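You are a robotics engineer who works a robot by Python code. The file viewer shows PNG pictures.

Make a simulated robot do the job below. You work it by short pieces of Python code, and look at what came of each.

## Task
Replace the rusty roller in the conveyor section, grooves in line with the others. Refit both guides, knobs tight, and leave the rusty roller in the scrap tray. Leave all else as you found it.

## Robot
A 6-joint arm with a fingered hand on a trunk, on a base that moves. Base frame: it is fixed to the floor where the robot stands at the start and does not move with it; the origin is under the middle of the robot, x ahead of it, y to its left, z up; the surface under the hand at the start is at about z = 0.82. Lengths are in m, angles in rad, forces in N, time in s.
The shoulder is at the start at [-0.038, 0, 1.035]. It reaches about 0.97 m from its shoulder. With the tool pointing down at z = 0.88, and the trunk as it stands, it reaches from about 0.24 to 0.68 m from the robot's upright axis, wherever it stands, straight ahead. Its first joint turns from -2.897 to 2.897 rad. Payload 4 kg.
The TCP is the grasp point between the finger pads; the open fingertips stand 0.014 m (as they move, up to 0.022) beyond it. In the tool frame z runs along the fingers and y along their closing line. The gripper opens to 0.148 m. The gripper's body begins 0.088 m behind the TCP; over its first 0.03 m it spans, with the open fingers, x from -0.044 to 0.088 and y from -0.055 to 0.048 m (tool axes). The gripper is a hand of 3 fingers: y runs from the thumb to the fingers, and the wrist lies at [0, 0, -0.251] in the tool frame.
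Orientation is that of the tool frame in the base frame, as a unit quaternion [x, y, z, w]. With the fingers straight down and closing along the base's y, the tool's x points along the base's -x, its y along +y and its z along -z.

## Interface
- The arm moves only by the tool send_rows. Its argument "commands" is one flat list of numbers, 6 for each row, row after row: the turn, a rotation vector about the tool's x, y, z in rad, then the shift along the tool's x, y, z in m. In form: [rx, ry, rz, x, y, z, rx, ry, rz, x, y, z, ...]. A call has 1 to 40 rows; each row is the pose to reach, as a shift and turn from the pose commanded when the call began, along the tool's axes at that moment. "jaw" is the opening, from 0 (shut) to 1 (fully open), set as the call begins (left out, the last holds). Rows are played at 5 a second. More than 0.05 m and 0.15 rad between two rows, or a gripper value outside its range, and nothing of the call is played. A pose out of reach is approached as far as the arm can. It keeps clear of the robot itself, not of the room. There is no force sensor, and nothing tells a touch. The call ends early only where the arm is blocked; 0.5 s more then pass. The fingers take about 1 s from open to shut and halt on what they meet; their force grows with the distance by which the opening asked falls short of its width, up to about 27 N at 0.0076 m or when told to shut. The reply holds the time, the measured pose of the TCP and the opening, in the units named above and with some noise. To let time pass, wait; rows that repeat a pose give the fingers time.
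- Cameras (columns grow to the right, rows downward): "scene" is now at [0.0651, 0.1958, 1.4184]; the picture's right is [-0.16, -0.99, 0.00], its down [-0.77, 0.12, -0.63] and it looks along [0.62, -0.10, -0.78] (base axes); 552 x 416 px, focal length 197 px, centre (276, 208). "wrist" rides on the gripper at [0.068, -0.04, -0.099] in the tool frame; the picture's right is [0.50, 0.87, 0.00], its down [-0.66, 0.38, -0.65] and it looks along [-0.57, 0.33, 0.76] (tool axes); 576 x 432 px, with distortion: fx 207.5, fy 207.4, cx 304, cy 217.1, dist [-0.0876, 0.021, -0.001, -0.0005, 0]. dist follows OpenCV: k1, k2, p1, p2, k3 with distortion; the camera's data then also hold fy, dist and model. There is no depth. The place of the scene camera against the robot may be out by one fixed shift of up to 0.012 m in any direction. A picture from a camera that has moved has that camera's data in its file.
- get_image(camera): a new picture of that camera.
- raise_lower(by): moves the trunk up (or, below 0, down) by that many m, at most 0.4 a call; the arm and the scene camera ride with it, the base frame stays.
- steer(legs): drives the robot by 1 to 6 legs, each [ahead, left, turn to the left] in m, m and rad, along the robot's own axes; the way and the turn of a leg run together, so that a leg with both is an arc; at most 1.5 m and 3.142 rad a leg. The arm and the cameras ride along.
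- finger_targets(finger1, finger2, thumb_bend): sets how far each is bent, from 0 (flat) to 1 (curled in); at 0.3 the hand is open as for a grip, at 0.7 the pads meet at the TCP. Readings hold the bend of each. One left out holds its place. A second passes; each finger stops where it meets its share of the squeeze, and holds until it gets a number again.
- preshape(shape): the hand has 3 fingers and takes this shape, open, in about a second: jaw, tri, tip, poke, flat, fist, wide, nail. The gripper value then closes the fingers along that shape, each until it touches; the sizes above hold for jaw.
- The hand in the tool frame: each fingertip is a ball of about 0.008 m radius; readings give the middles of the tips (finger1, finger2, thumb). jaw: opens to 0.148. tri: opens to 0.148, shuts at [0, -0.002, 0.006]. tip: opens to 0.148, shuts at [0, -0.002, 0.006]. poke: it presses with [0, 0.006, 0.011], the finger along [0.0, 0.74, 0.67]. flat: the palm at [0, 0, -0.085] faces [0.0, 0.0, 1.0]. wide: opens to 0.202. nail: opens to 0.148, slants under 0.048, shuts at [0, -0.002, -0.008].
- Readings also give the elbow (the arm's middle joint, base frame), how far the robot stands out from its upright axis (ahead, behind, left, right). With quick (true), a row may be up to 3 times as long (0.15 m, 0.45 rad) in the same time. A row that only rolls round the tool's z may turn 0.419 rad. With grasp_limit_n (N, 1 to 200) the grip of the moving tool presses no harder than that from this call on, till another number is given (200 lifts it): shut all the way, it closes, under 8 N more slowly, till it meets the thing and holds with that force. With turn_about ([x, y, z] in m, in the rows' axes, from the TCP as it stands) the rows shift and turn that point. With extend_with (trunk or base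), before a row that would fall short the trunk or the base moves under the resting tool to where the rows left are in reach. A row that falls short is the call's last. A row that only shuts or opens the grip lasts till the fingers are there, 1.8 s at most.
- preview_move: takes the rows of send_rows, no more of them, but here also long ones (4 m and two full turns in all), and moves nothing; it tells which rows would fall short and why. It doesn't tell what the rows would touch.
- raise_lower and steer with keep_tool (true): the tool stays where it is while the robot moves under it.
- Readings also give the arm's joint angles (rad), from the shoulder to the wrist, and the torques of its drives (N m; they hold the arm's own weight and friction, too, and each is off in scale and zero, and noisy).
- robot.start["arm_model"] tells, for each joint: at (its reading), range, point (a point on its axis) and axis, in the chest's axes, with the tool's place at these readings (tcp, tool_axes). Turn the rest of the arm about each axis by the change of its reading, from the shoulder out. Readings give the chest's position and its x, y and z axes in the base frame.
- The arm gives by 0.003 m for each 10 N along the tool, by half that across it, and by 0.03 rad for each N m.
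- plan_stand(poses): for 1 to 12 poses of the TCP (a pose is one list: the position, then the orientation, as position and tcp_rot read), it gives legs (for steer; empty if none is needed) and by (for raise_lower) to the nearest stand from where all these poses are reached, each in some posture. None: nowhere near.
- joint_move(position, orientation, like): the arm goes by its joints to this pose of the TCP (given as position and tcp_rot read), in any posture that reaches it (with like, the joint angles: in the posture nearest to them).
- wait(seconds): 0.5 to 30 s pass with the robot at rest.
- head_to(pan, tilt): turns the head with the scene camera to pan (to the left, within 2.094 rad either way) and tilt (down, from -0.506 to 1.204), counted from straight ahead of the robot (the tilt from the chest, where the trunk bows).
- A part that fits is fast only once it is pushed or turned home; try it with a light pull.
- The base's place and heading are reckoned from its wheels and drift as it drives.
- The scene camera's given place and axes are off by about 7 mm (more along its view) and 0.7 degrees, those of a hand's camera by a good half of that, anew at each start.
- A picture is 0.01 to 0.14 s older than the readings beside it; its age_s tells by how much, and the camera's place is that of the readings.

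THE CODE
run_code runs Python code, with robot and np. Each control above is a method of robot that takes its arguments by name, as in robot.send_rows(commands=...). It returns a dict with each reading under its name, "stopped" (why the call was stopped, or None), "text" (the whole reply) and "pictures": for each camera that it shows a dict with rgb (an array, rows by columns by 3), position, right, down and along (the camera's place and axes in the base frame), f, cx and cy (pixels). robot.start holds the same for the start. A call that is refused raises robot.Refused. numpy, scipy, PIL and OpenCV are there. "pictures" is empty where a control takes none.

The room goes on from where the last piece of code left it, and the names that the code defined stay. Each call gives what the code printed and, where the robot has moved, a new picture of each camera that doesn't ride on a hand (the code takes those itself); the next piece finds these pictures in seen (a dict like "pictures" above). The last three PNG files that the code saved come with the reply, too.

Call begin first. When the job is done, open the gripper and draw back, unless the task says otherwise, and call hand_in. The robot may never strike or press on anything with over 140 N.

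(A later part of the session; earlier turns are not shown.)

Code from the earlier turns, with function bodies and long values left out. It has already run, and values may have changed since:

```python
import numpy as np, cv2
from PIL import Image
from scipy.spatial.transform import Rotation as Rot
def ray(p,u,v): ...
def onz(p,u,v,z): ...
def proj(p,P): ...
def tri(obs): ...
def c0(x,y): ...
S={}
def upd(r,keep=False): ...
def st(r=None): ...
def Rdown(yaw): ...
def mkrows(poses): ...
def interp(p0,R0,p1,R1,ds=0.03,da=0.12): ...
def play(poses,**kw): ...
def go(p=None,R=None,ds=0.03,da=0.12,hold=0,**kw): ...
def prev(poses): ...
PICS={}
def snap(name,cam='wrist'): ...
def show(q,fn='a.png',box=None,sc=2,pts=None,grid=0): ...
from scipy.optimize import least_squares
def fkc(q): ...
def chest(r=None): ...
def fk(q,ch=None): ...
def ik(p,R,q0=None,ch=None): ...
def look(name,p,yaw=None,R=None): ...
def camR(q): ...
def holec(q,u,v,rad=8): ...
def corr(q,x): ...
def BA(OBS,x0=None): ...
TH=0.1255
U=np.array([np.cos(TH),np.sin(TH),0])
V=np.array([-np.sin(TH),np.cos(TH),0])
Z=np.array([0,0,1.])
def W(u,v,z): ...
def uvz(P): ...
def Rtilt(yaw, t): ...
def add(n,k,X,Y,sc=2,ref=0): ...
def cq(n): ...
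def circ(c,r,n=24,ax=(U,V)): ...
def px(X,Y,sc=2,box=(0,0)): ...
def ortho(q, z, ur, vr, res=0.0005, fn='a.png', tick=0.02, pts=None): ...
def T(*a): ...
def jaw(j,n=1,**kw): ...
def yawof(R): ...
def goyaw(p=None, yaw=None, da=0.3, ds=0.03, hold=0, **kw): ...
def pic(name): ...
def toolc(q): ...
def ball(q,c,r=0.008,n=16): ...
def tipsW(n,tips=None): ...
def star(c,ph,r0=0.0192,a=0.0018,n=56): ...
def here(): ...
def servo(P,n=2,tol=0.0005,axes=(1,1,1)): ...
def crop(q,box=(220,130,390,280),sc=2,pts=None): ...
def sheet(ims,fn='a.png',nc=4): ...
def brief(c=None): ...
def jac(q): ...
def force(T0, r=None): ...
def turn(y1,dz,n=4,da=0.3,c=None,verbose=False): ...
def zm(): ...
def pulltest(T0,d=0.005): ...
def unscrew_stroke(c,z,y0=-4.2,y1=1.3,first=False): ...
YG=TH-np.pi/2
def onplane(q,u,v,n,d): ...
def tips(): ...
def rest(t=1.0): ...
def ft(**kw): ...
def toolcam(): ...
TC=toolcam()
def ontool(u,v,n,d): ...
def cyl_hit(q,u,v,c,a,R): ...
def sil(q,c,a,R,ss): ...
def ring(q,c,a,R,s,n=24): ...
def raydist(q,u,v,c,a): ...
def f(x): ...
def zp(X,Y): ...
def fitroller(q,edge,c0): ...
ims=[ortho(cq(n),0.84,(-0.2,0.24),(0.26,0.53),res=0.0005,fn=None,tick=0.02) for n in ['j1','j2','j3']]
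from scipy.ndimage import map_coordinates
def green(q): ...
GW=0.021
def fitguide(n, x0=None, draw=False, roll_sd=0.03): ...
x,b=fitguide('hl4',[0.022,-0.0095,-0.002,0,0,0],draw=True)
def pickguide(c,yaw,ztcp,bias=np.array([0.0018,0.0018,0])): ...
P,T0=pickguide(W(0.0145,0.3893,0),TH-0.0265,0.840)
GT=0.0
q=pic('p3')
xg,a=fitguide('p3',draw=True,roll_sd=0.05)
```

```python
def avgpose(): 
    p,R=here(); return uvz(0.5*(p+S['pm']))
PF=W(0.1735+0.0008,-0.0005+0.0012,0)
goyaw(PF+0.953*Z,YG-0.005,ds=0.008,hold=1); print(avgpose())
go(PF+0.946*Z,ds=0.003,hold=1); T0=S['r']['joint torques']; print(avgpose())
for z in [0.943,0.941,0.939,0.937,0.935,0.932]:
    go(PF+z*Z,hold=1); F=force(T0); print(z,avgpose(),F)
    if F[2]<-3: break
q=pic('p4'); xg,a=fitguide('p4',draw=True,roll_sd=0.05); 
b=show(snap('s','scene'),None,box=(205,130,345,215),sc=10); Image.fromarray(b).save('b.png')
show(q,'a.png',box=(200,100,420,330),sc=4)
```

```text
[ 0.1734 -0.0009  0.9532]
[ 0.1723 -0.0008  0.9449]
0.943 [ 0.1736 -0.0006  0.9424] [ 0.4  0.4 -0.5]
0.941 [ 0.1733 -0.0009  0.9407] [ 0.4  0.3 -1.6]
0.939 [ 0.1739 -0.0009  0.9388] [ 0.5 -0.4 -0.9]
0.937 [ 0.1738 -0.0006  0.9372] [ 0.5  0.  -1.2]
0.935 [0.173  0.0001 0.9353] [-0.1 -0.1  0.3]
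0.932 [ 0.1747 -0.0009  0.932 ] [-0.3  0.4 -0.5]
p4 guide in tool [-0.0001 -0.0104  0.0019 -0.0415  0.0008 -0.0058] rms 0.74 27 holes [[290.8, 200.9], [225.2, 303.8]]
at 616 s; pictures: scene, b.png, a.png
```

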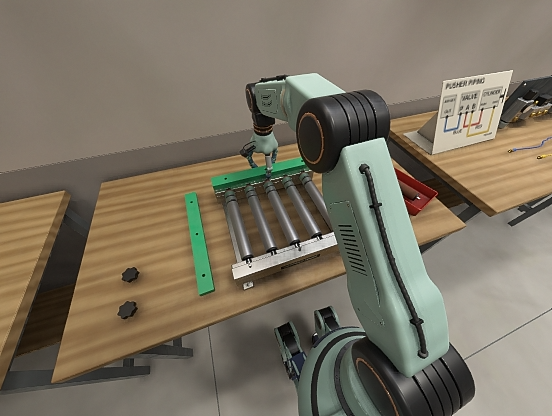

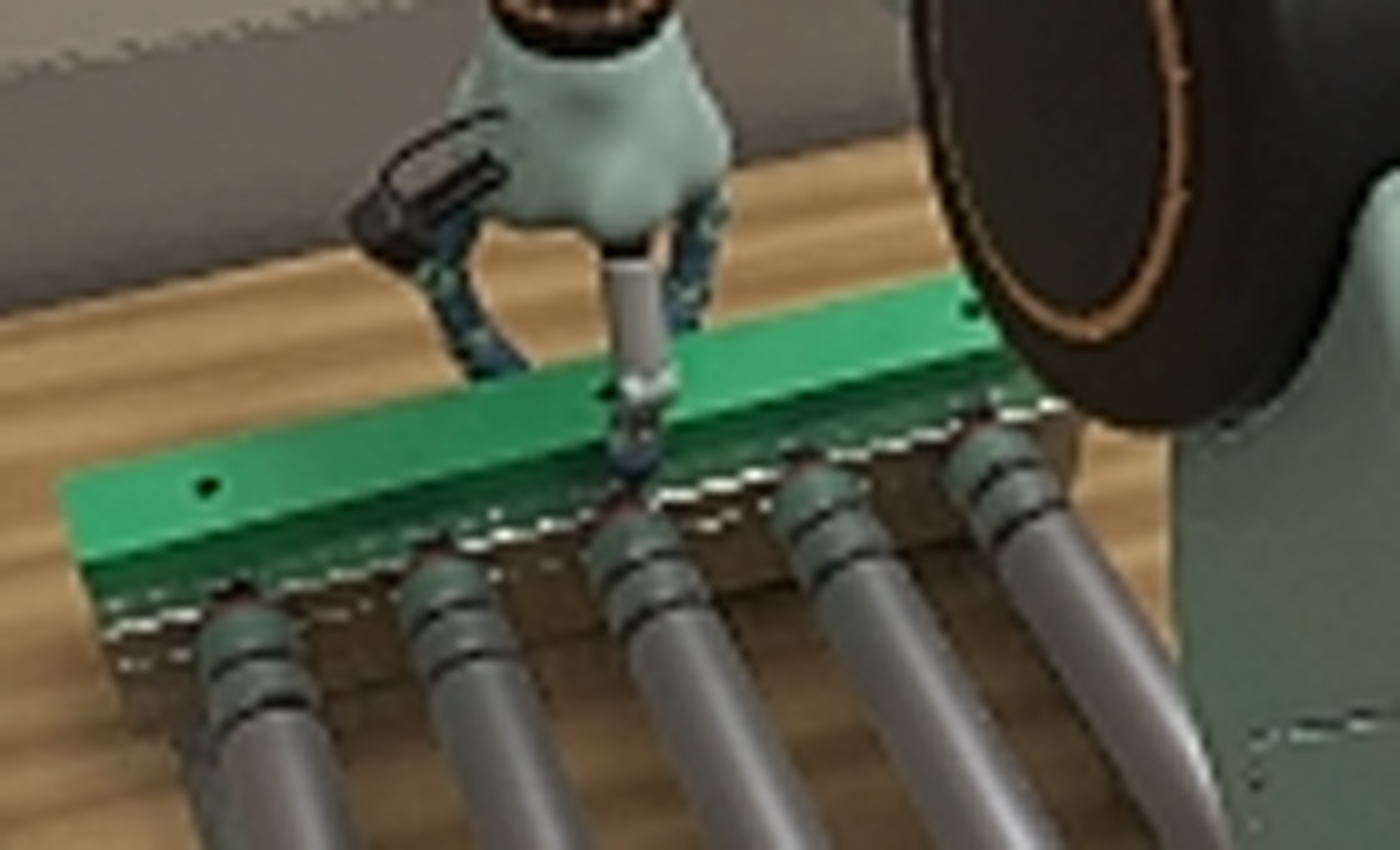

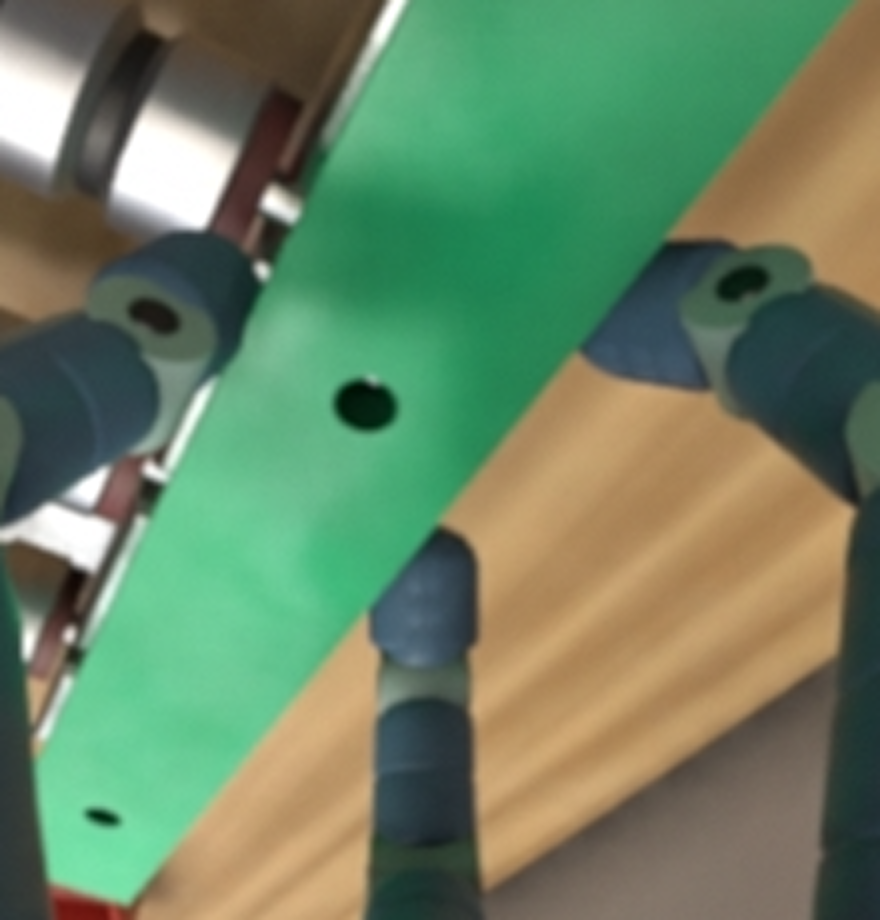

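```python
for z in [0.929,0.926,0.924,0.922,0.920,0.918,0.916,0.9145,0.913]:
    go(PF+z*Z,hold=1); F=force(T0); print(z,avgpose(),F)
    if F[2]<-3.5: break
tips(); q=pic('p5'); xg=fitguide('p5',roll_sd=0.05); 
b=show(snap('s','scene'),None,box=(205,130,345,215),sc=8); Image.fromarray(b).save('b.png')
show(q,'a.png',box=(200,100,420,330),sc=4)
```

```text
0.929 [ 0.1733 -0.0003  0.9281] [-0.2  0.4 -0.8]
0.926 [ 0.1733 -0.0008  0.9261] [ 0.2  0.4 -0.8]
0.924 [ 0.1741 -0.0006  0.924 ] [ 0.1  0.4 -0.8]
0.922 [ 0.1727 -0.0001  0.9222] [ 0.2  0.3 -0.7]
0.92 [0.174  0.0005 0.92  ] [-1.7  0.3 -1.4]
0.918 [ 0.1742 -0.0006  0.9179] [-3.2 -0.2 -1.4]
0.916 [ 0.1739 -0.0007  0.9165] [-1.4 -1.6 -1.7]
0.9145 [ 0.1721 -0.0008  0.9146] [ 1.4 -1.5 -2.8]
0.913 [ 0.1734 -0.0003  0.9147] [-0.2 -1.4 -5.7]
w 0.0459 bend [0.55, 0.55, 0.59] tips [[29.5, 18.4, 6.6], [-30.2, 19.1, 4.9], [-0.1, -34.0, 9.0]]
p5 guide in tool [ 0.0003 -0.0093  0.0024 -0.0623  0.0033 -0.0033] rms 0.68 27 holes [[292.0, 200.6], [226.2, 303.2]]
at 622 s; pictures: scene, b.png, a.png
```

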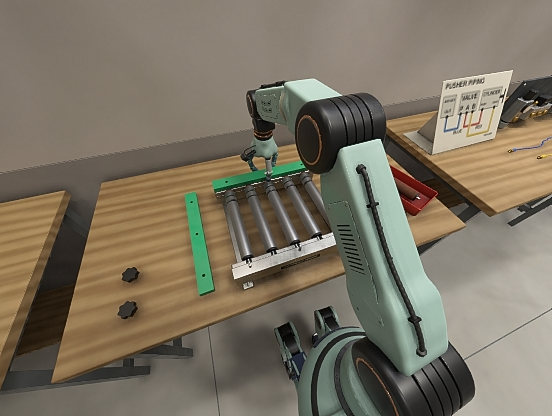

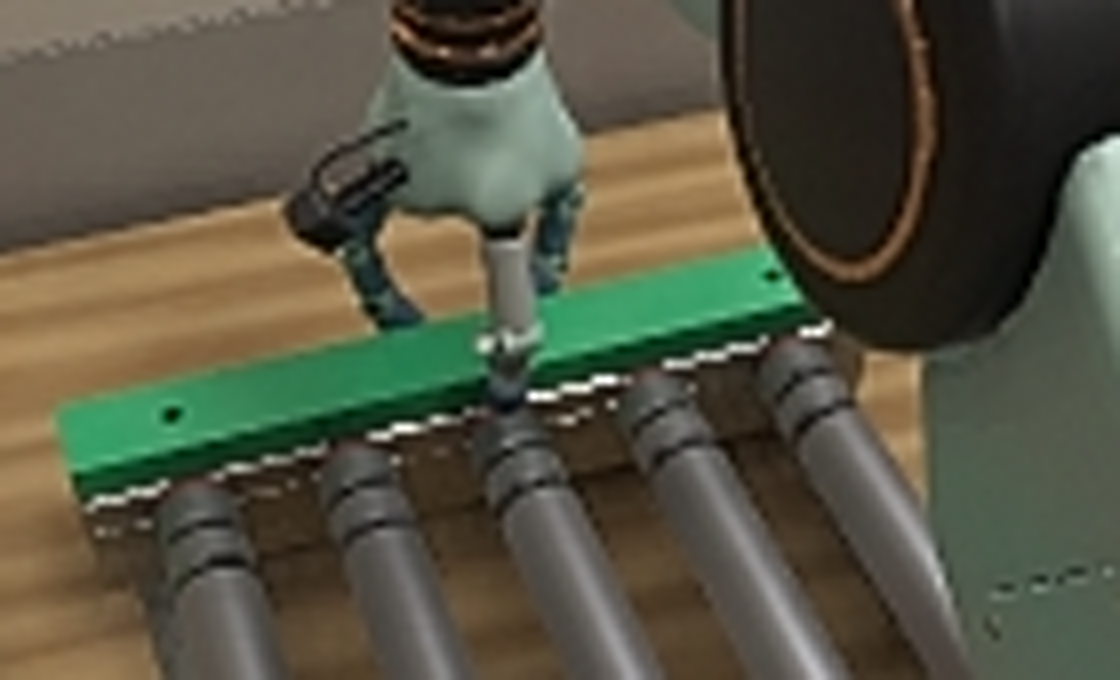

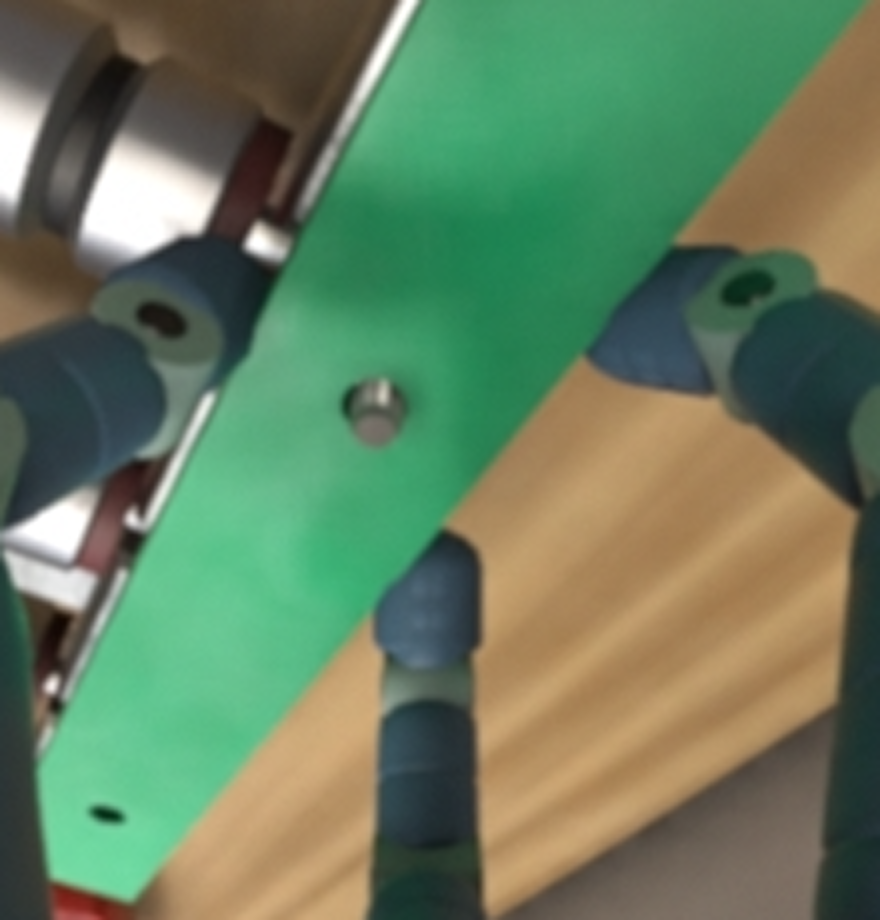

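```python
go(PF+0.9147*Z,hold=1); ft(thumb_bend=0.52); jaw(0.56,2); go(PF+0.95*Z,ds=0.008); go(PF+0.98*Z); jaw(1.0)
goyaw(W(0.1638,0,0.99),-0.4); q=pic('c1')
goyaw(W(0.1638,0,1.02),-3.54); q=pic('c2'); show(q,'a.png',sc=2)
ims=[ortho(cq(n),0.911,(0.12,0.2),(-0.21,0.21),res=0.0003,fn=None,tick=0.01,pts=[(0.1638,-0.1497),(0.1638,0),(0.1638,0.1497)]) for n in ['c1','c2','w6']]
sheet(ims,'b.png',nc=1)
```

```text
at 636 s; pictures: scene, a.png, b.png
```

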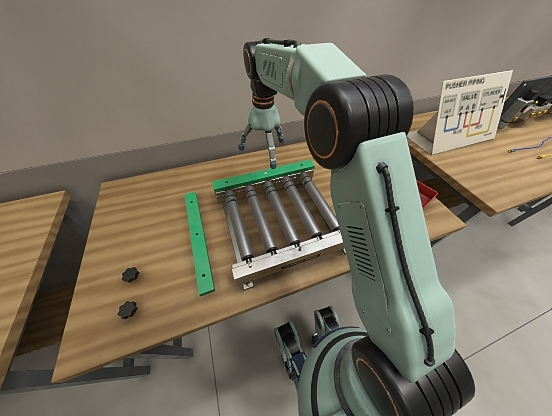

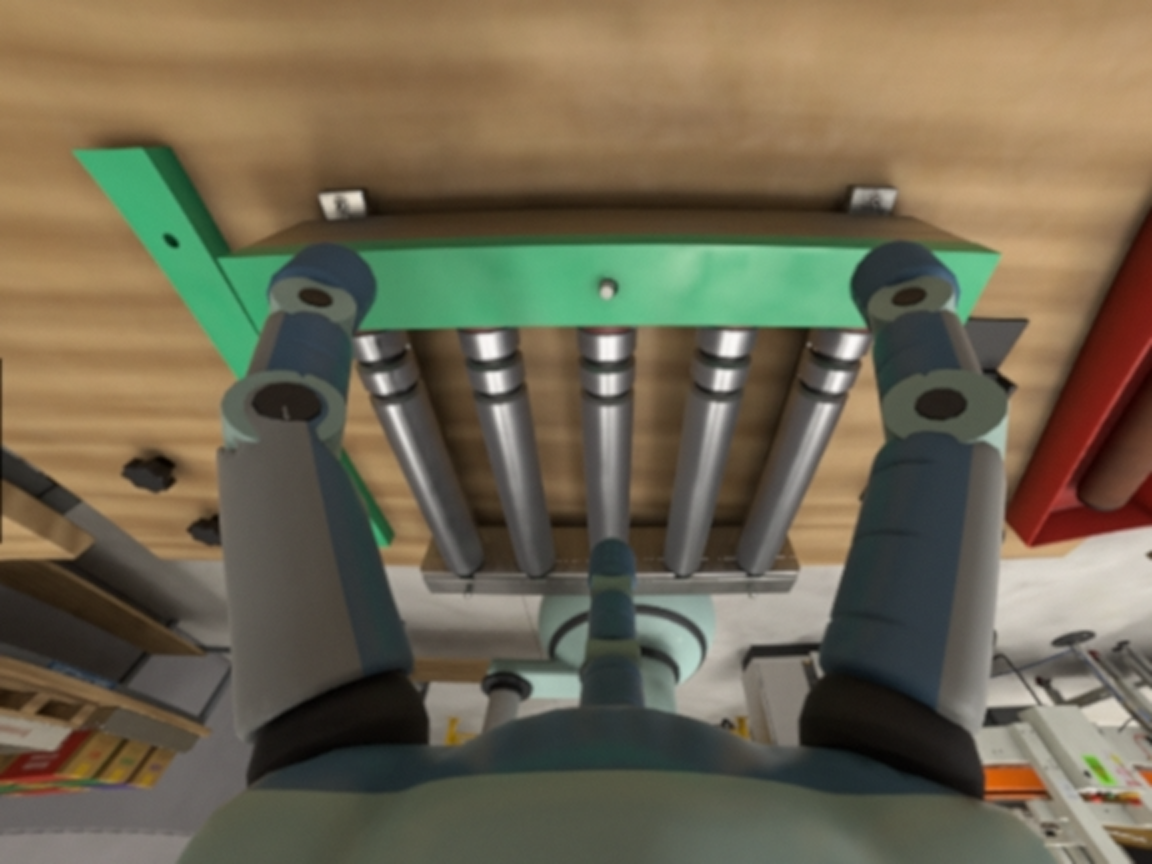

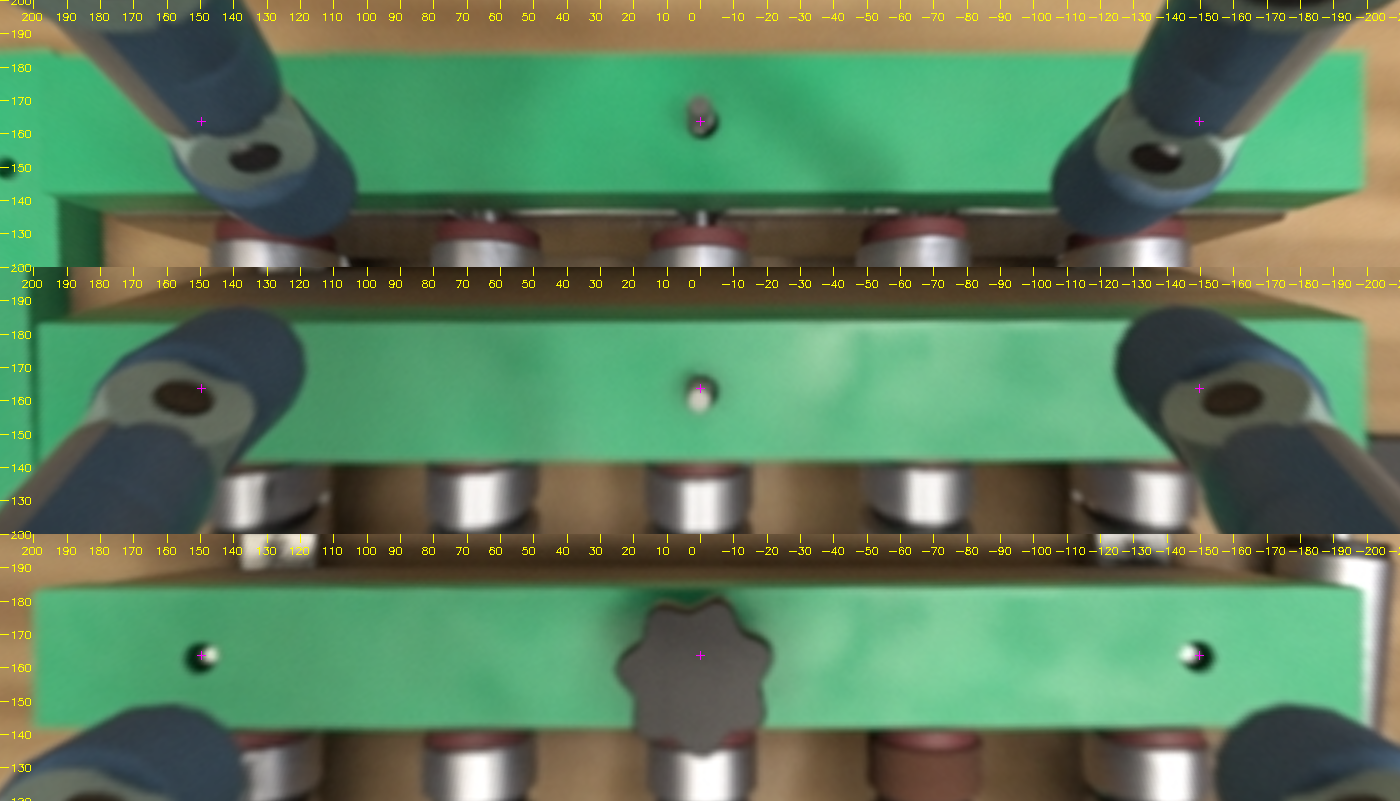

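```python
goyaw(W(0.08,0.15,1.0),-1.5); goyaw(W(0.03,0.30,0.97),TH)
P,T0=pickguide(W(0.026,0.2908,0),TH+0.0295,0.8395)
pic('q1'); fitguide('q1',roll_sd=0.05)
go(P+0.86*Z,ds=0.004,hold=1); pic('q2'); fitguide('q2',roll_sd=0.05); tips()
go(P+0.93*Z,ds=0.012); go(P+0.985*Z,ds=0.015)
goyaw(W(-0.03,0.12,0.99),YG+0.4,ds=0.02,da=0.08); goyaw(W(-0.154,0.0,0.985),YG,ds=0.02,da=0.08); tips()
go(W(-0.1535,0.0,0.955),ds=0.008,hold=1)
q=pic('q3'); xg,a=fitguide('q3',draw=True,roll_sd=0.05); print(uvz(toolc(PICS['q3'])[0]),uvz(S['pm']))
Image.fromarray(a).save('a.png')
```

```text
[-0.2 -0.3 -0.6] [0.0264 0.2998 0.8381] [0.0256 0.2992 0.8382]
w 0.0518 bend [0.56, 0.55, 0.52] tips [[29.0, 16.4, 5.3], [-30.3, 17.2, 6.2], [-0.2, -42.6, 6.3]]
w 0.0462 bend [0.56, 0.56, 0.58] tips [[29.6, 18.4, 5.9], [-28.8, 18.0, 6.0], [0.2, -35.5, 7.8]]
[ 0.4 -0.8 -0.2]
q1 guide in tool [ 0.0025 -0.01   -0.0016  0.0085  0.0073 -0.0009] rms 0.45 27 holes [[293.4, 201.8], [224.8, 305.0]]
q2 guide in tool [ 0.0021 -0.0105 -0.0006 -0.0002  0.0181 -0.0034] rms 0.29 27 holes [[292.5, 200.9], [225.3, 302.7]]
w 0.0462 bend [0.56, 0.56, 0.58] tips [[30.3, 16.6, 6.1], [-29.2, 17.1, 6.4], [0.2, -35.5, 7.8]]
w 0.0463 bend [0.56, 0.56, 0.58] tips [[30.3, 16.6, 6.1], [-29.5, 17.9, 6.2], [0.2, -35.5, 7.8]]
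q3 guide in tool [ 0.0015 -0.0104  0.0007 -0.0468  0.0141 -0.0014] rms 1.25 28 holes [[292.2, 200.5], [225.1, 302.1]]
[-0.1565 -0.0012  0.9548] [-0.1557 -0.0013  0.954 ]
at 666 s; pictures: scene, a.png
```

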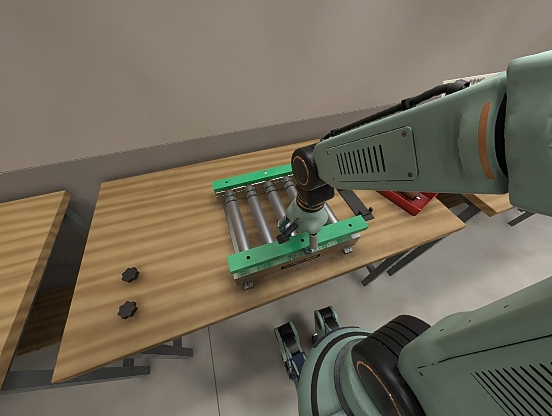

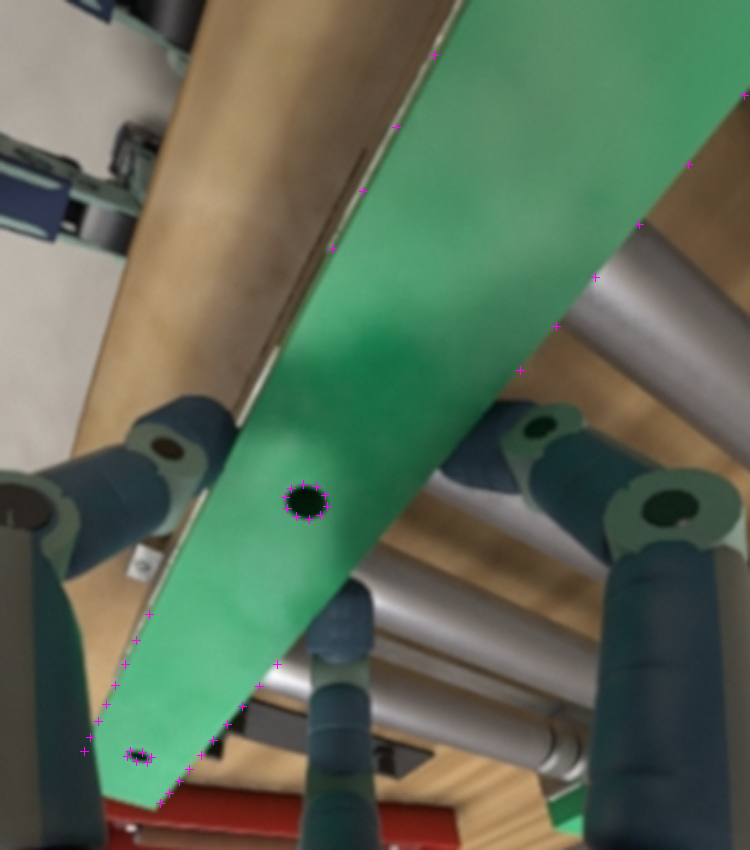

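```python
PN=W(-0.1520,-0.0003,0); tgt=np.array([-0.154,-0.0016])
go(PN+0.951*Z,ds=0.003,hold=1); A=[avgpose()]
for z in [0.949,0.947,0.945]:
    go(PN+z*Z,hold=1); A.append(avgpose())
A=np.array(A); print(A); e=tgt-A[1:,:2].mean(0); print('corr',e)
PN=PN+e[0]*U+e[1]*V
go(PN+0.944*Z,hold=1); T0=S['r']['joint torques']
for z in [0.942,0.940,0.938,0.936,0.934,0.931]:
    go(PN+z*Z,hold=1); F=force(T0); print(z,avgpose(),F)
    if F[2]<-3.5: break
q=pic('q4'); xg=fitguide('q4',roll_sd=0.05); 
b=show(snap('s','scene'),None,box=(220,200,380,300),sc=7); Image.fromarray(b).save('b.png')
show(q,'a.png',box=(200,100,420,330),sc=4)
```

```text
[[-0.154  -0.0017  0.9517]
 [-0.1531 -0.0015  0.9479]
 [-0.153  -0.0026  0.9476]
 [-0.1532 -0.0017  0.9442]]
corr [-0.0009  0.0004]
0.942 [-0.1527 -0.001   0.9419] [ 0.3 -0.1 -0.7]
0.94 [-0.1548 -0.0008  0.9407] [ 0.4  0.1 -1.2]
0.938 [-0.1551 -0.0013  0.9385] [ 0.7  0.1 -1.9]
0.936 [-0.1546 -0.0019  0.9365] [ 0.5  0.1 -1.7]
0.934 [-0.1548 -0.0014  0.9342] [ 0.3 -0.1 -1. ]
0.931 [-0.1545 -0.0008  0.9306] [ 0.2  0.1 -0.5]
q4 guide in tool [ 0.002  -0.0106  0.0001 -0.026   0.0172 -0.0019] rms 1.11 28 holes [[292.2, 200.4], [225.1, 302.0]]
at 673 s; pictures: scene, b.png, a.png
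```

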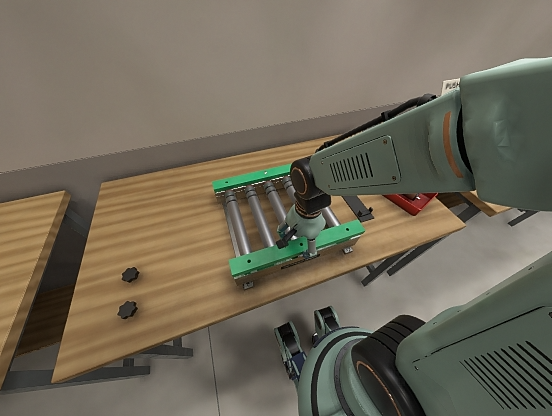

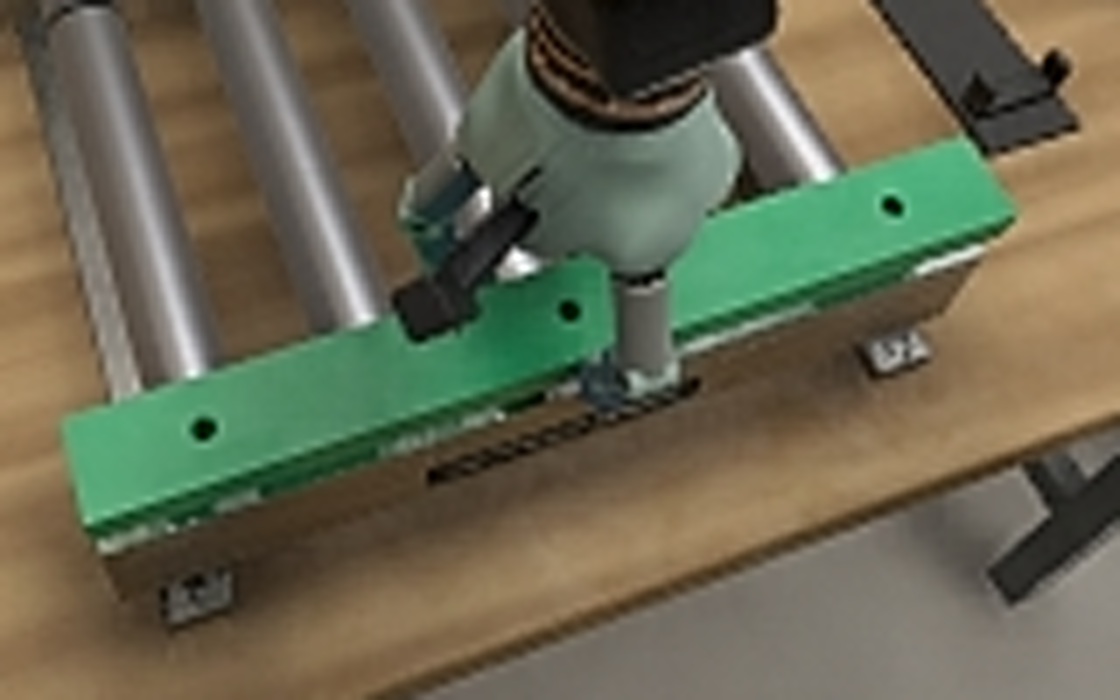

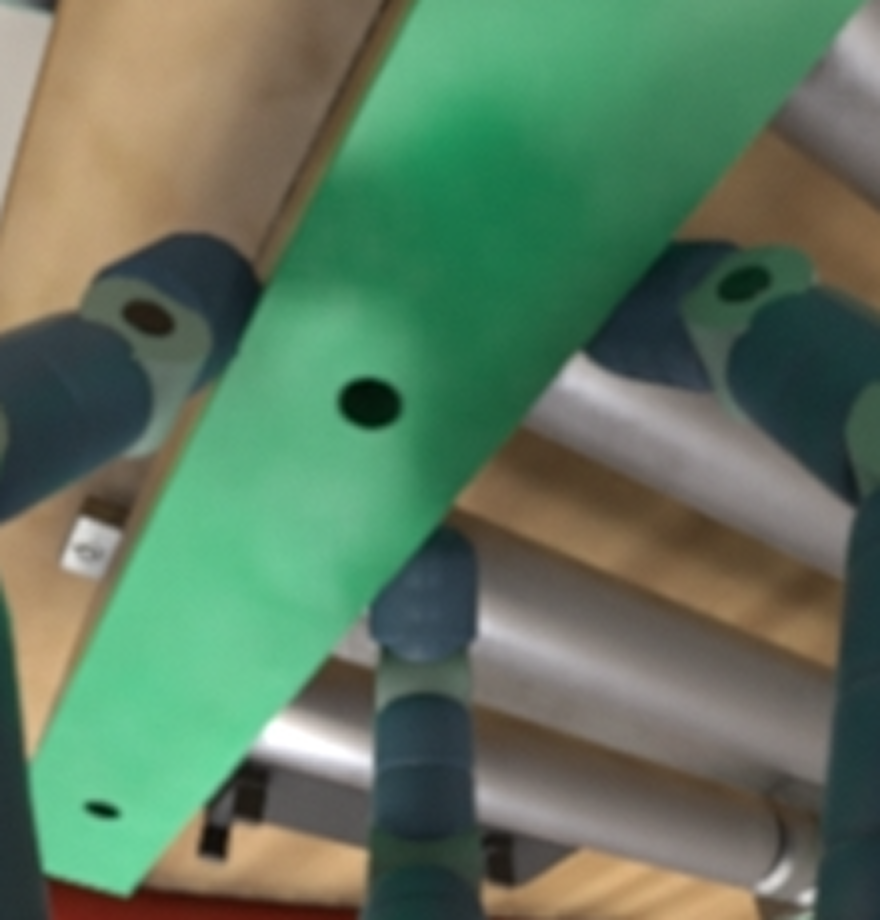

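```python
for z in [0.928,0.925,0.923,0.921,0.918,0.915,0.913,0.911,0.9095,0.908]:
    go(PN+z*Z,hold=1); F=force(T0); print(z,avgpose(),F)
    if F[2]<-5: break
tips(); q=pic('q5'); xg=fitguide('q5',roll_sd=0.05); 
b=show(snap('s','scene'),None,box=(220,200,380,300),sc=7); Image.fromarray(b).save('b.png')
show(q,'a.png',box=(200,100,420,330),sc=4)
```

```text
0.928 [-0.154  -0.0015  0.9283] [ 0.4  0.1 -0.6]
0.925 [-0.1549 -0.0008  0.9247] [ 0.2 -0.2  0.1]
0.923 [-0.1546 -0.0017  0.9237] [ 0.2  0.  -1.1]
0.921 [-0.154  -0.0012  0.9215] [ 0.1 -0.  -0.7]
0.918 [-0.1547 -0.0011  0.9176] [ 0.4  0.2 -1. ]
0.915 [-0.1549 -0.0011  0.9157] [ 0.3 -0.2 -0.3]
0.913 [-0.1541 -0.0011  0.913 ] [-0.1  0.2 -0.6]
0.911 [-0.1533 -0.0022  0.9119] [ 0.8 -0.1 -2.5]
0.9095 [-0.1532 -0.0022  0.9114] [ 0.6  0.1 -5.7]
w 0.0463 bend [0.56, 0.56, 0.58] tips [[30.3, 16.6, 6.1], [-29.5, 17.9, 6.2], [0.2, -35.5, 7.8]]
q5 guide in tool [ 0.0042 -0.0109 -0.002   0.0043  0.011  -0.0014] rms 0.76 27 holes [[293.6, 199.7], [224.5, 303.9]]
at 678 s; pictures: scene, b.png, a.png
```

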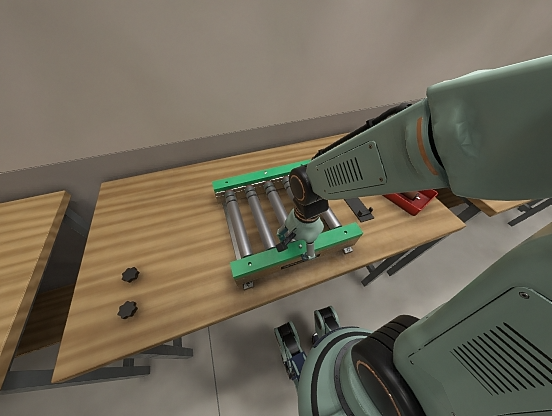

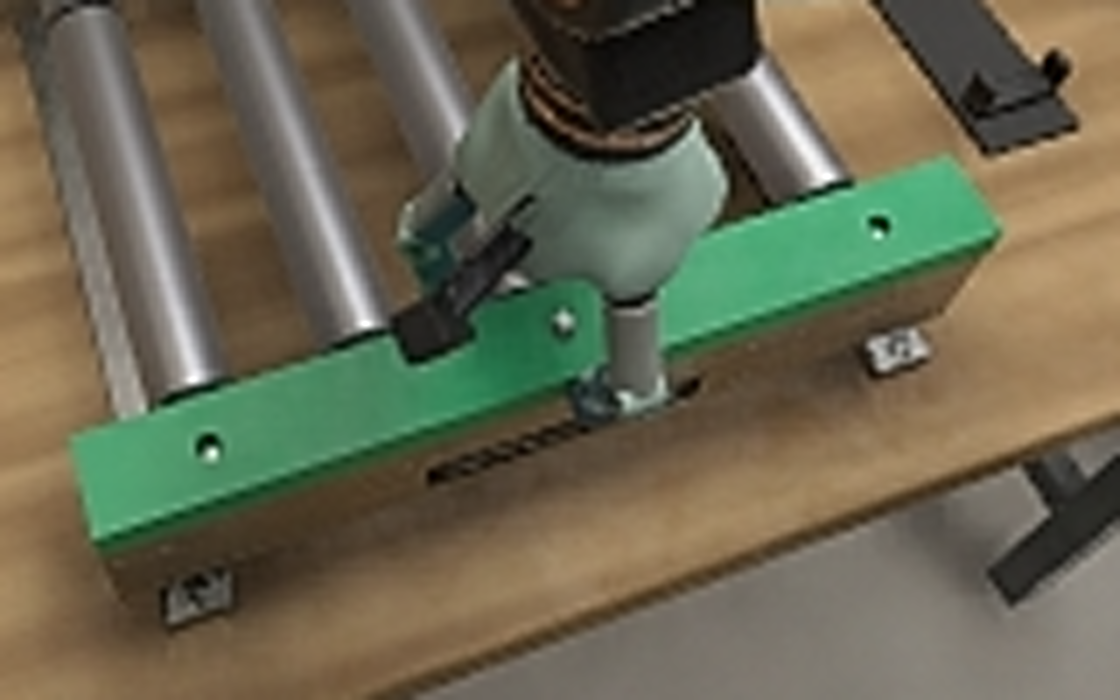

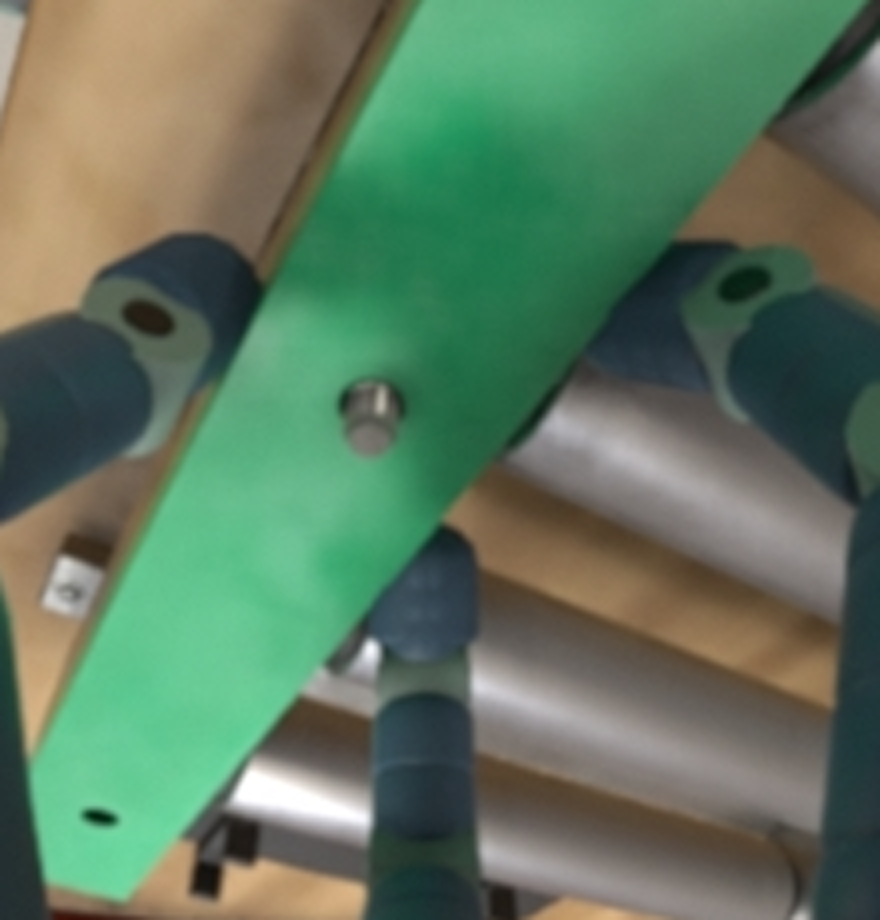

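```python
go(PN+0.911*Z,hold=1); ft(thumb_bend=0.52); jaw(0.56,2); go(PN+0.95*Z,ds=0.008); go(PN+0.99*Z)
upd(robot.preshape(shape='tri'),keep=True); jaw(0.48)
goyaw(W(-0.1,0.3,0.99),-0.4); goyaw(W(-0.05,0.49,0.93)); goyaw(W(-0.05,0.49,0.885)); pic('kk1')
goyaw(yaw=-1.97); pic('kk2'); goyaw(yaw=-3.54); pic('kk3'); goyaw(yaw=-0.4); pic('kk4')
c=W(-0.051,0.488,0)
ims=[ortho(cq(n),0.8475,(-0.085,-0.015),(0.453,0.523),res=0.0002,fn=None,tick=0.01,pts=[(-0.051,0.488)]+[tuple(x[:2]) for x in uvz(circ(c,0.021))]) for n in ['kk1','kk2','kk3','kk4']]
sheet(ims,nc=4)
for n in ['kk1','kk2','kk3','kk4']: print(uvz(toolc(PICS[n])[0]),uvz(PICS[n]['tcp'][0]))
```

```text
dev [-0.0001 -0.0022 -0.0015] 0.065
dev [ 0.     -0.0027  0.    ] 0.064
dev [ 0.0001 -0.0027  0.    ] 0.067
[-0.0512  0.4885  0.885 ] [-0.0495  0.4876  0.8849]
[-0.0529  0.4889  0.8839] [-0.0507  0.4881  0.884 ]
[-0.0506  0.4874  0.885 ] [-0.0503  0.4878  0.8835]
[-0.0504  0.4883  0.8851] [-0.0502  0.4873  0.885 ]
at 699 s; pictures: scene, a.png
```

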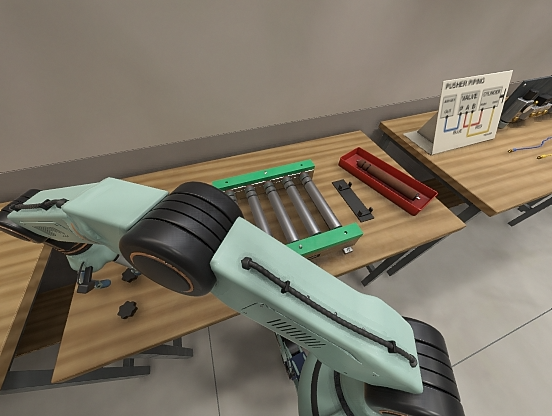

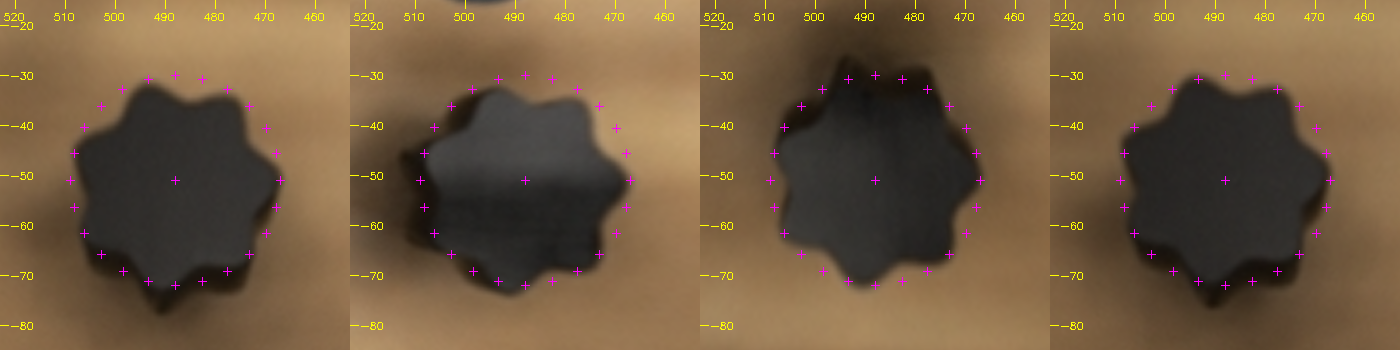

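```python
def pickknob(P):
    go(P+0.86*Z,ds=0.008); go(P+0.8465*Z,ds=0.004,hold=1); print(avgpose())
    jaw(0.33,1); jaw(0,2,grasp_limit_n=8); rest(); tips(); jaw(0,2,grasp_limit_n=20); rest(); tips()
    go(P+0.87*Z,ds=0.005,hold=1); tips()
pickknob(W(-0.0505,0.49,0)); q=pic('kg2')
def tcq(n): qq=dict(TC); qq['rgb']=PICS[n]['rgb']; return qq
E3=np.eye(3)[:2]
Pk=np.vstack([circ(np.array([0,0,-0.0015]),0.021,28,E3),[[0,0,-0.0015]]])
sheet([show(tcq(n),None,box=(255,160,355,250),sc=6,pts=Pk) for n in ['st3','kg2']])
```

```text
dev [ 0.0007 -0.0015  0.0002] 0.065
dev [ 0.     -0.0024 -0.0016] 0.063
[-0.0513  0.4872  0.8446]
w 0.0371 bend [0.6, 0.6, 0.6] tips [[21.7, 12.8, 6.2], [-23.9, 13.1, 4.6], [-0.7, -26.1, 6.0]]
w 0.0377 bend [0.61, 0.61, 0.6] tips [[21.7, 12.8, 6.2], [-23.1, 12.9, 5.1], [0.2, -24.8, 5.4]]
dev [ 0.0005 -0.001  -0.001 ] 0.063
w 0.0377 bend [0.61, 0.61, 0.6] tips [[21.7, 12.8, 6.2], [-23.1, 12.9, 5.1], [0.2, -24.8, 5.4]]
at 709 s; pictures: scene, a.png
```

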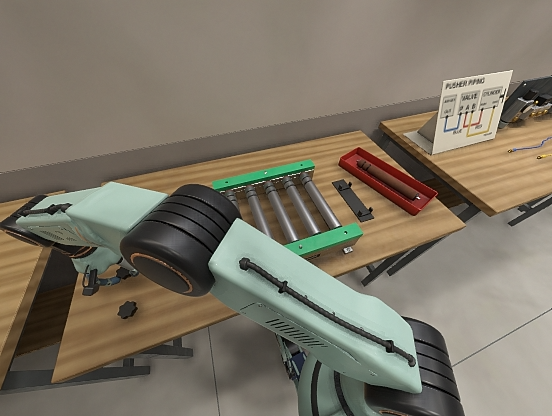

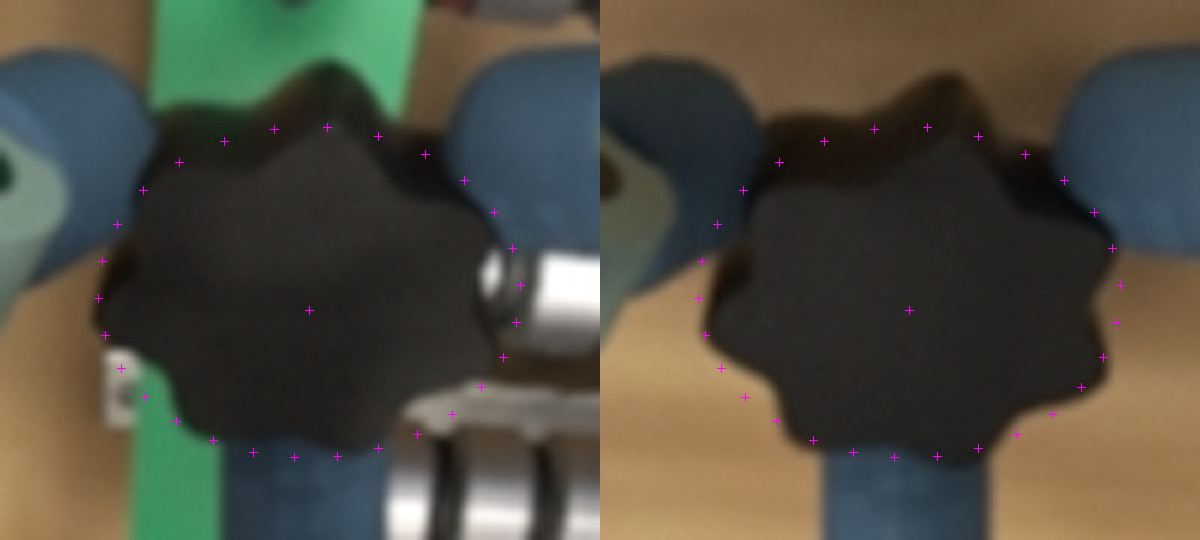

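```python
print((S['Rm']*S['R'].inv()).as_rotvec(),yawof(S['Rm']),yawof(S['R']),S['yaw']); st()
for n in ['c2','q3','q5','kk1','kk2','kk3','kk4','kg2']:
    q=PICS[n]; print(n,(toolc(q)[1]*q['cmd'][1].inv()).as_rotvec(),(q['tcp'][1]*q['cmd'][1].inv()).as_rotvec())
print(S['r']['text'])
```

```text
[-0.0012  0.0043  0.0625] -0.3375246416982596 -0.3999999999999999 -0.3999999999999999
t 708.1 stop None pos [0.4039, 0.6177, 0.869] q [0.168, 0.986, -0.001, -0.002] w 0.0377 bend [0.61, 0.61, 0.6] 
  J [-0.932, 0.848, 0.0, 1.007, -0.155, 1.187, -0.127] T [-3.95, -23.61, 0.21, -7.98, 0.01, 0.22, -0.02] base [0.1047, 0.0558, 0.12] trunk [-0.185, 0.131]
c2 [ 0.0007 -0.0024  0.0005] [-0.0016  0.0024 -0.0042]
q3 [ 0.0023 -0.0015  0.0053] [-0.0013 -0.0015  0.0033]
q5 [-0.0026  0.0018  0.0043] [-0.0015  0.0013  0.0033]
kk1 [-0.0036 -0.0005  0.003 ] [-0.0043 -0.0012  0.0032]
kk2 [-0.0039  0.0044  0.0025] [-0.0005  0.0044 -0.0022]
kk3 [-0.0018  0.0051  0.0636] [-0.0023  0.0086  0.0648]
kk4 [-0.0034  0.0086  0.065 ] [-0.0027  0.0067  0.0664]
kg2 [-0.0041  0.009   0.0644] [-0.0012  0.0043  0.0625]
time: 708.1
position: [0.4039, 0.6177, 0.869]
tcp_rot: [0.168, 0.986, -0.001, -0.002]
grip_width: 0.0377
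shape: tri
bend: [0.61, 0.61, 0.6]
fingertips: [[0.0217, 0.0128, 0.0062], [-0.0231, 0.0129, 0.0051], [0.0002, -0.0248, 0.0054]]
joint angles: [-0.932, 0.848, 0.0, 1.007, -0.155, 1.187, -0.127]
joint torques: [-3.95, -23.61, 0.21, -7.98, 0.01, 0.22, -0.02]
elbow: [0.2513, 0.3247, 1.2165]
joints allow a turn about the tool's z of: [3.142, -2.793]
trunk travel left (down, up): [-0.185, 0.131]
robot x, y, heading: [0.1047, 0.0558, 0.12]
stands out: [0.436, 0.311, 0.581, 0.26]
chest position: [0.0347, 0.0467, 1.0396]
chest axes: [[0.9755, 0.1205, -0.184], [-0.1225, 0.9925, 0.0], [0.1826, 0.0225, 0.9829]]
head pan, tilt: [-0.353, 0.901]
at 709 s; pictures: none, as the robot has not moved
```

```python
S['R']=Rdown(-0.336); S['yaw']=-0.336
go(W(-0.05,0.485,0.94),ds=0.015); goyaw(W(0.02,0.3,0.99),0.4); goyaw(W(0.1638,0.0,0.985),1.3); st()
cF=W(0.1638+0.0008,0.0012,0)
go(cF+0.965*Z,ds=0.008,hold=1); A=[avgpose()]
q=pic('kh1'); show(q,'a.png',box=(220,100,390,270),sc=5,pts=[W(0.1638,0,0.9185),W(0.1638,0,0.911)])
for z in [0.958,0.954,0.951,0.949]:
    go(cF+z*Z,hold=1); A.append(avgpose())
A=np.array(A); print(A); print((S['Rm']*S['R'].inv()).as_rotvec())
```

```text
t 714.7 stop None pos [0.6791, 0.1571, 0.9848] q [-0.606, 0.795, -0.001, -0.001] w 0.0374 bend [0.61, 0.61, 0.6] 
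  J [-0.052, 0.557, 0.0, 1.087, -0.01, 1.312, -2.697] T [-0.96, -21.16, 0.15, -7.74, -0.14, 0.1, 0.0] base [0.1047, 0.0558, 0.12] trunk [-0.185, 0.131]
[[ 0.1644 -0.0013  0.9629]
 [ 0.1643 -0.0003  0.9566]
 [ 0.1648 -0.0009  0.9523]
 [ 0.1644 -0.0007  0.9492]
 [ 0.1643  0.0002  0.9473]]
[-0.002   0.006  -0.0002]
at 719 s; pictures: scene, a.png
```

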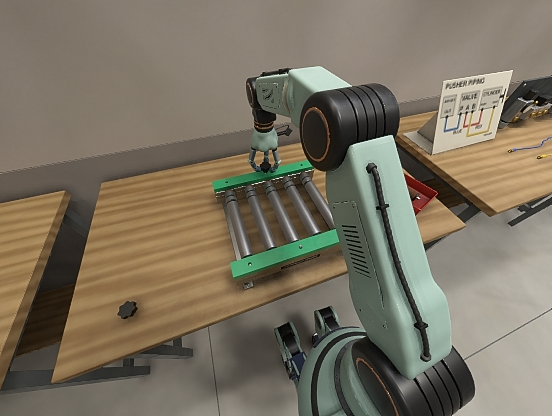

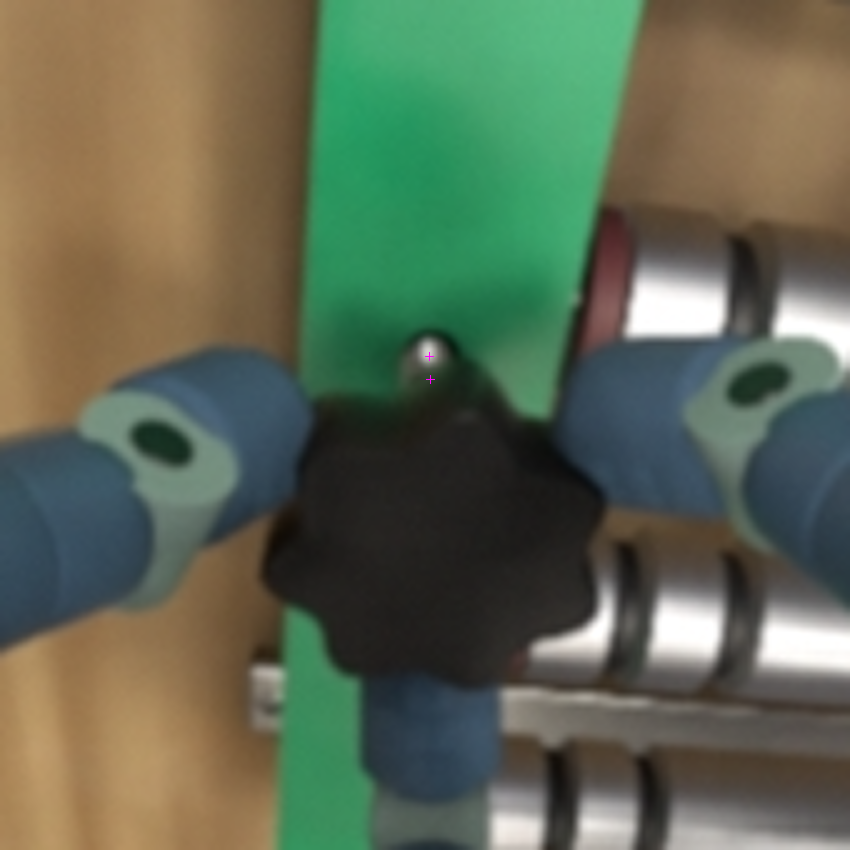

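```python
cF=cF-0.0005*U
go(cF+0.948*Z,hold=1); T0=S['r']['joint torques']
for z in [0.9465,0.945,0.944,0.943,0.942,0.941,0.940]:
    go(cF+z*Z,hold=1); F=force(T0); print(z,avgpose(),F)
    if F[2]<-3.5: break
ims=[crop(snap('t'))]
```

```text
0.9465 [0.1646 0.     0.9444] [-0.3  0.  -0.8]
0.945 [ 0.1647 -0.0001  0.944 ] [-1.  -1.8 -2.8]
0.944 [0.1662 0.0001 0.9418] [-1.2 -2.5 -0.6]
0.943 [0.1656 0.0001 0.9414] [-4.1 -3.7 -1.6]
0.942 [ 0.1657 -0.      0.9413] [-2.9 -4.7 -2.9]
0.941 [ 0.1657 -0.0001  0.9413] [-2.6 -5.  -2.9]
0.94 [0.1658 0.     0.9412] [-1.6 -3.5 -4.7]
at 723 s; pictures: scene
```

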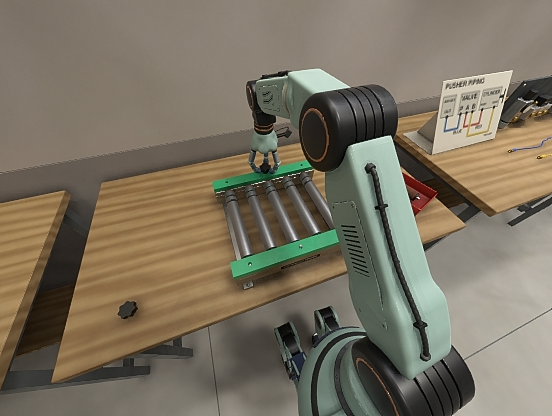

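```python
cF=cF+0.0007*U+0.0005*V
go(cF+0.9405*Z,hold=1); print(force(T0))
y0=S['yaw']
for k in range(1,6):
    turn(y0-5.5*k/5,-0.0011/5,n=1); print(round(S['yaw'],2),round(yawof(S['Rm']),3),avgpose(),force(T0),S['r']['joint torques'][-1],S['r']['grip_width']); ims.append(crop(snap('t')))
go(S['p']+0.002*Z,hold=1)
lag=pulltest(T0,0.004); ims.append(crop(snap('t'))); sheet(ims)
```

```text
[-1.3 -3.1 -4.8]
0.2 0.204 [ 0.1643 -0.0013  0.94  ] [-0.8 -0.5 -4.9] 0.03 0.0372
-0.9 -0.898 [0.1643 0.     0.9406] [-0.3 -0.8 -4.3] 0.03 0.0372
-2.0 -1.996 [0.1631 0.0018 0.94  ] [ 1.4 -3.5 -4.8] 0.07 0.0376
-3.1 -3.1 [0.1646 0.0015 0.9396] [ 0.9 -3.2 -4.7] 0.02 0.0381
-4.2 -4.193 [0.1648 0.0011 0.9396] [-1.5 -3.  -4.6] 0.06 0.0381
dev [ 0.001  -0.0008 -0.0054] 0.004
pull: rose 1.1 of 4.0 mm; cmd-meas 4.4; force [-0.8 -2.9  6.9] w 0.038
at 735 s; pictures: scene, a.png
```

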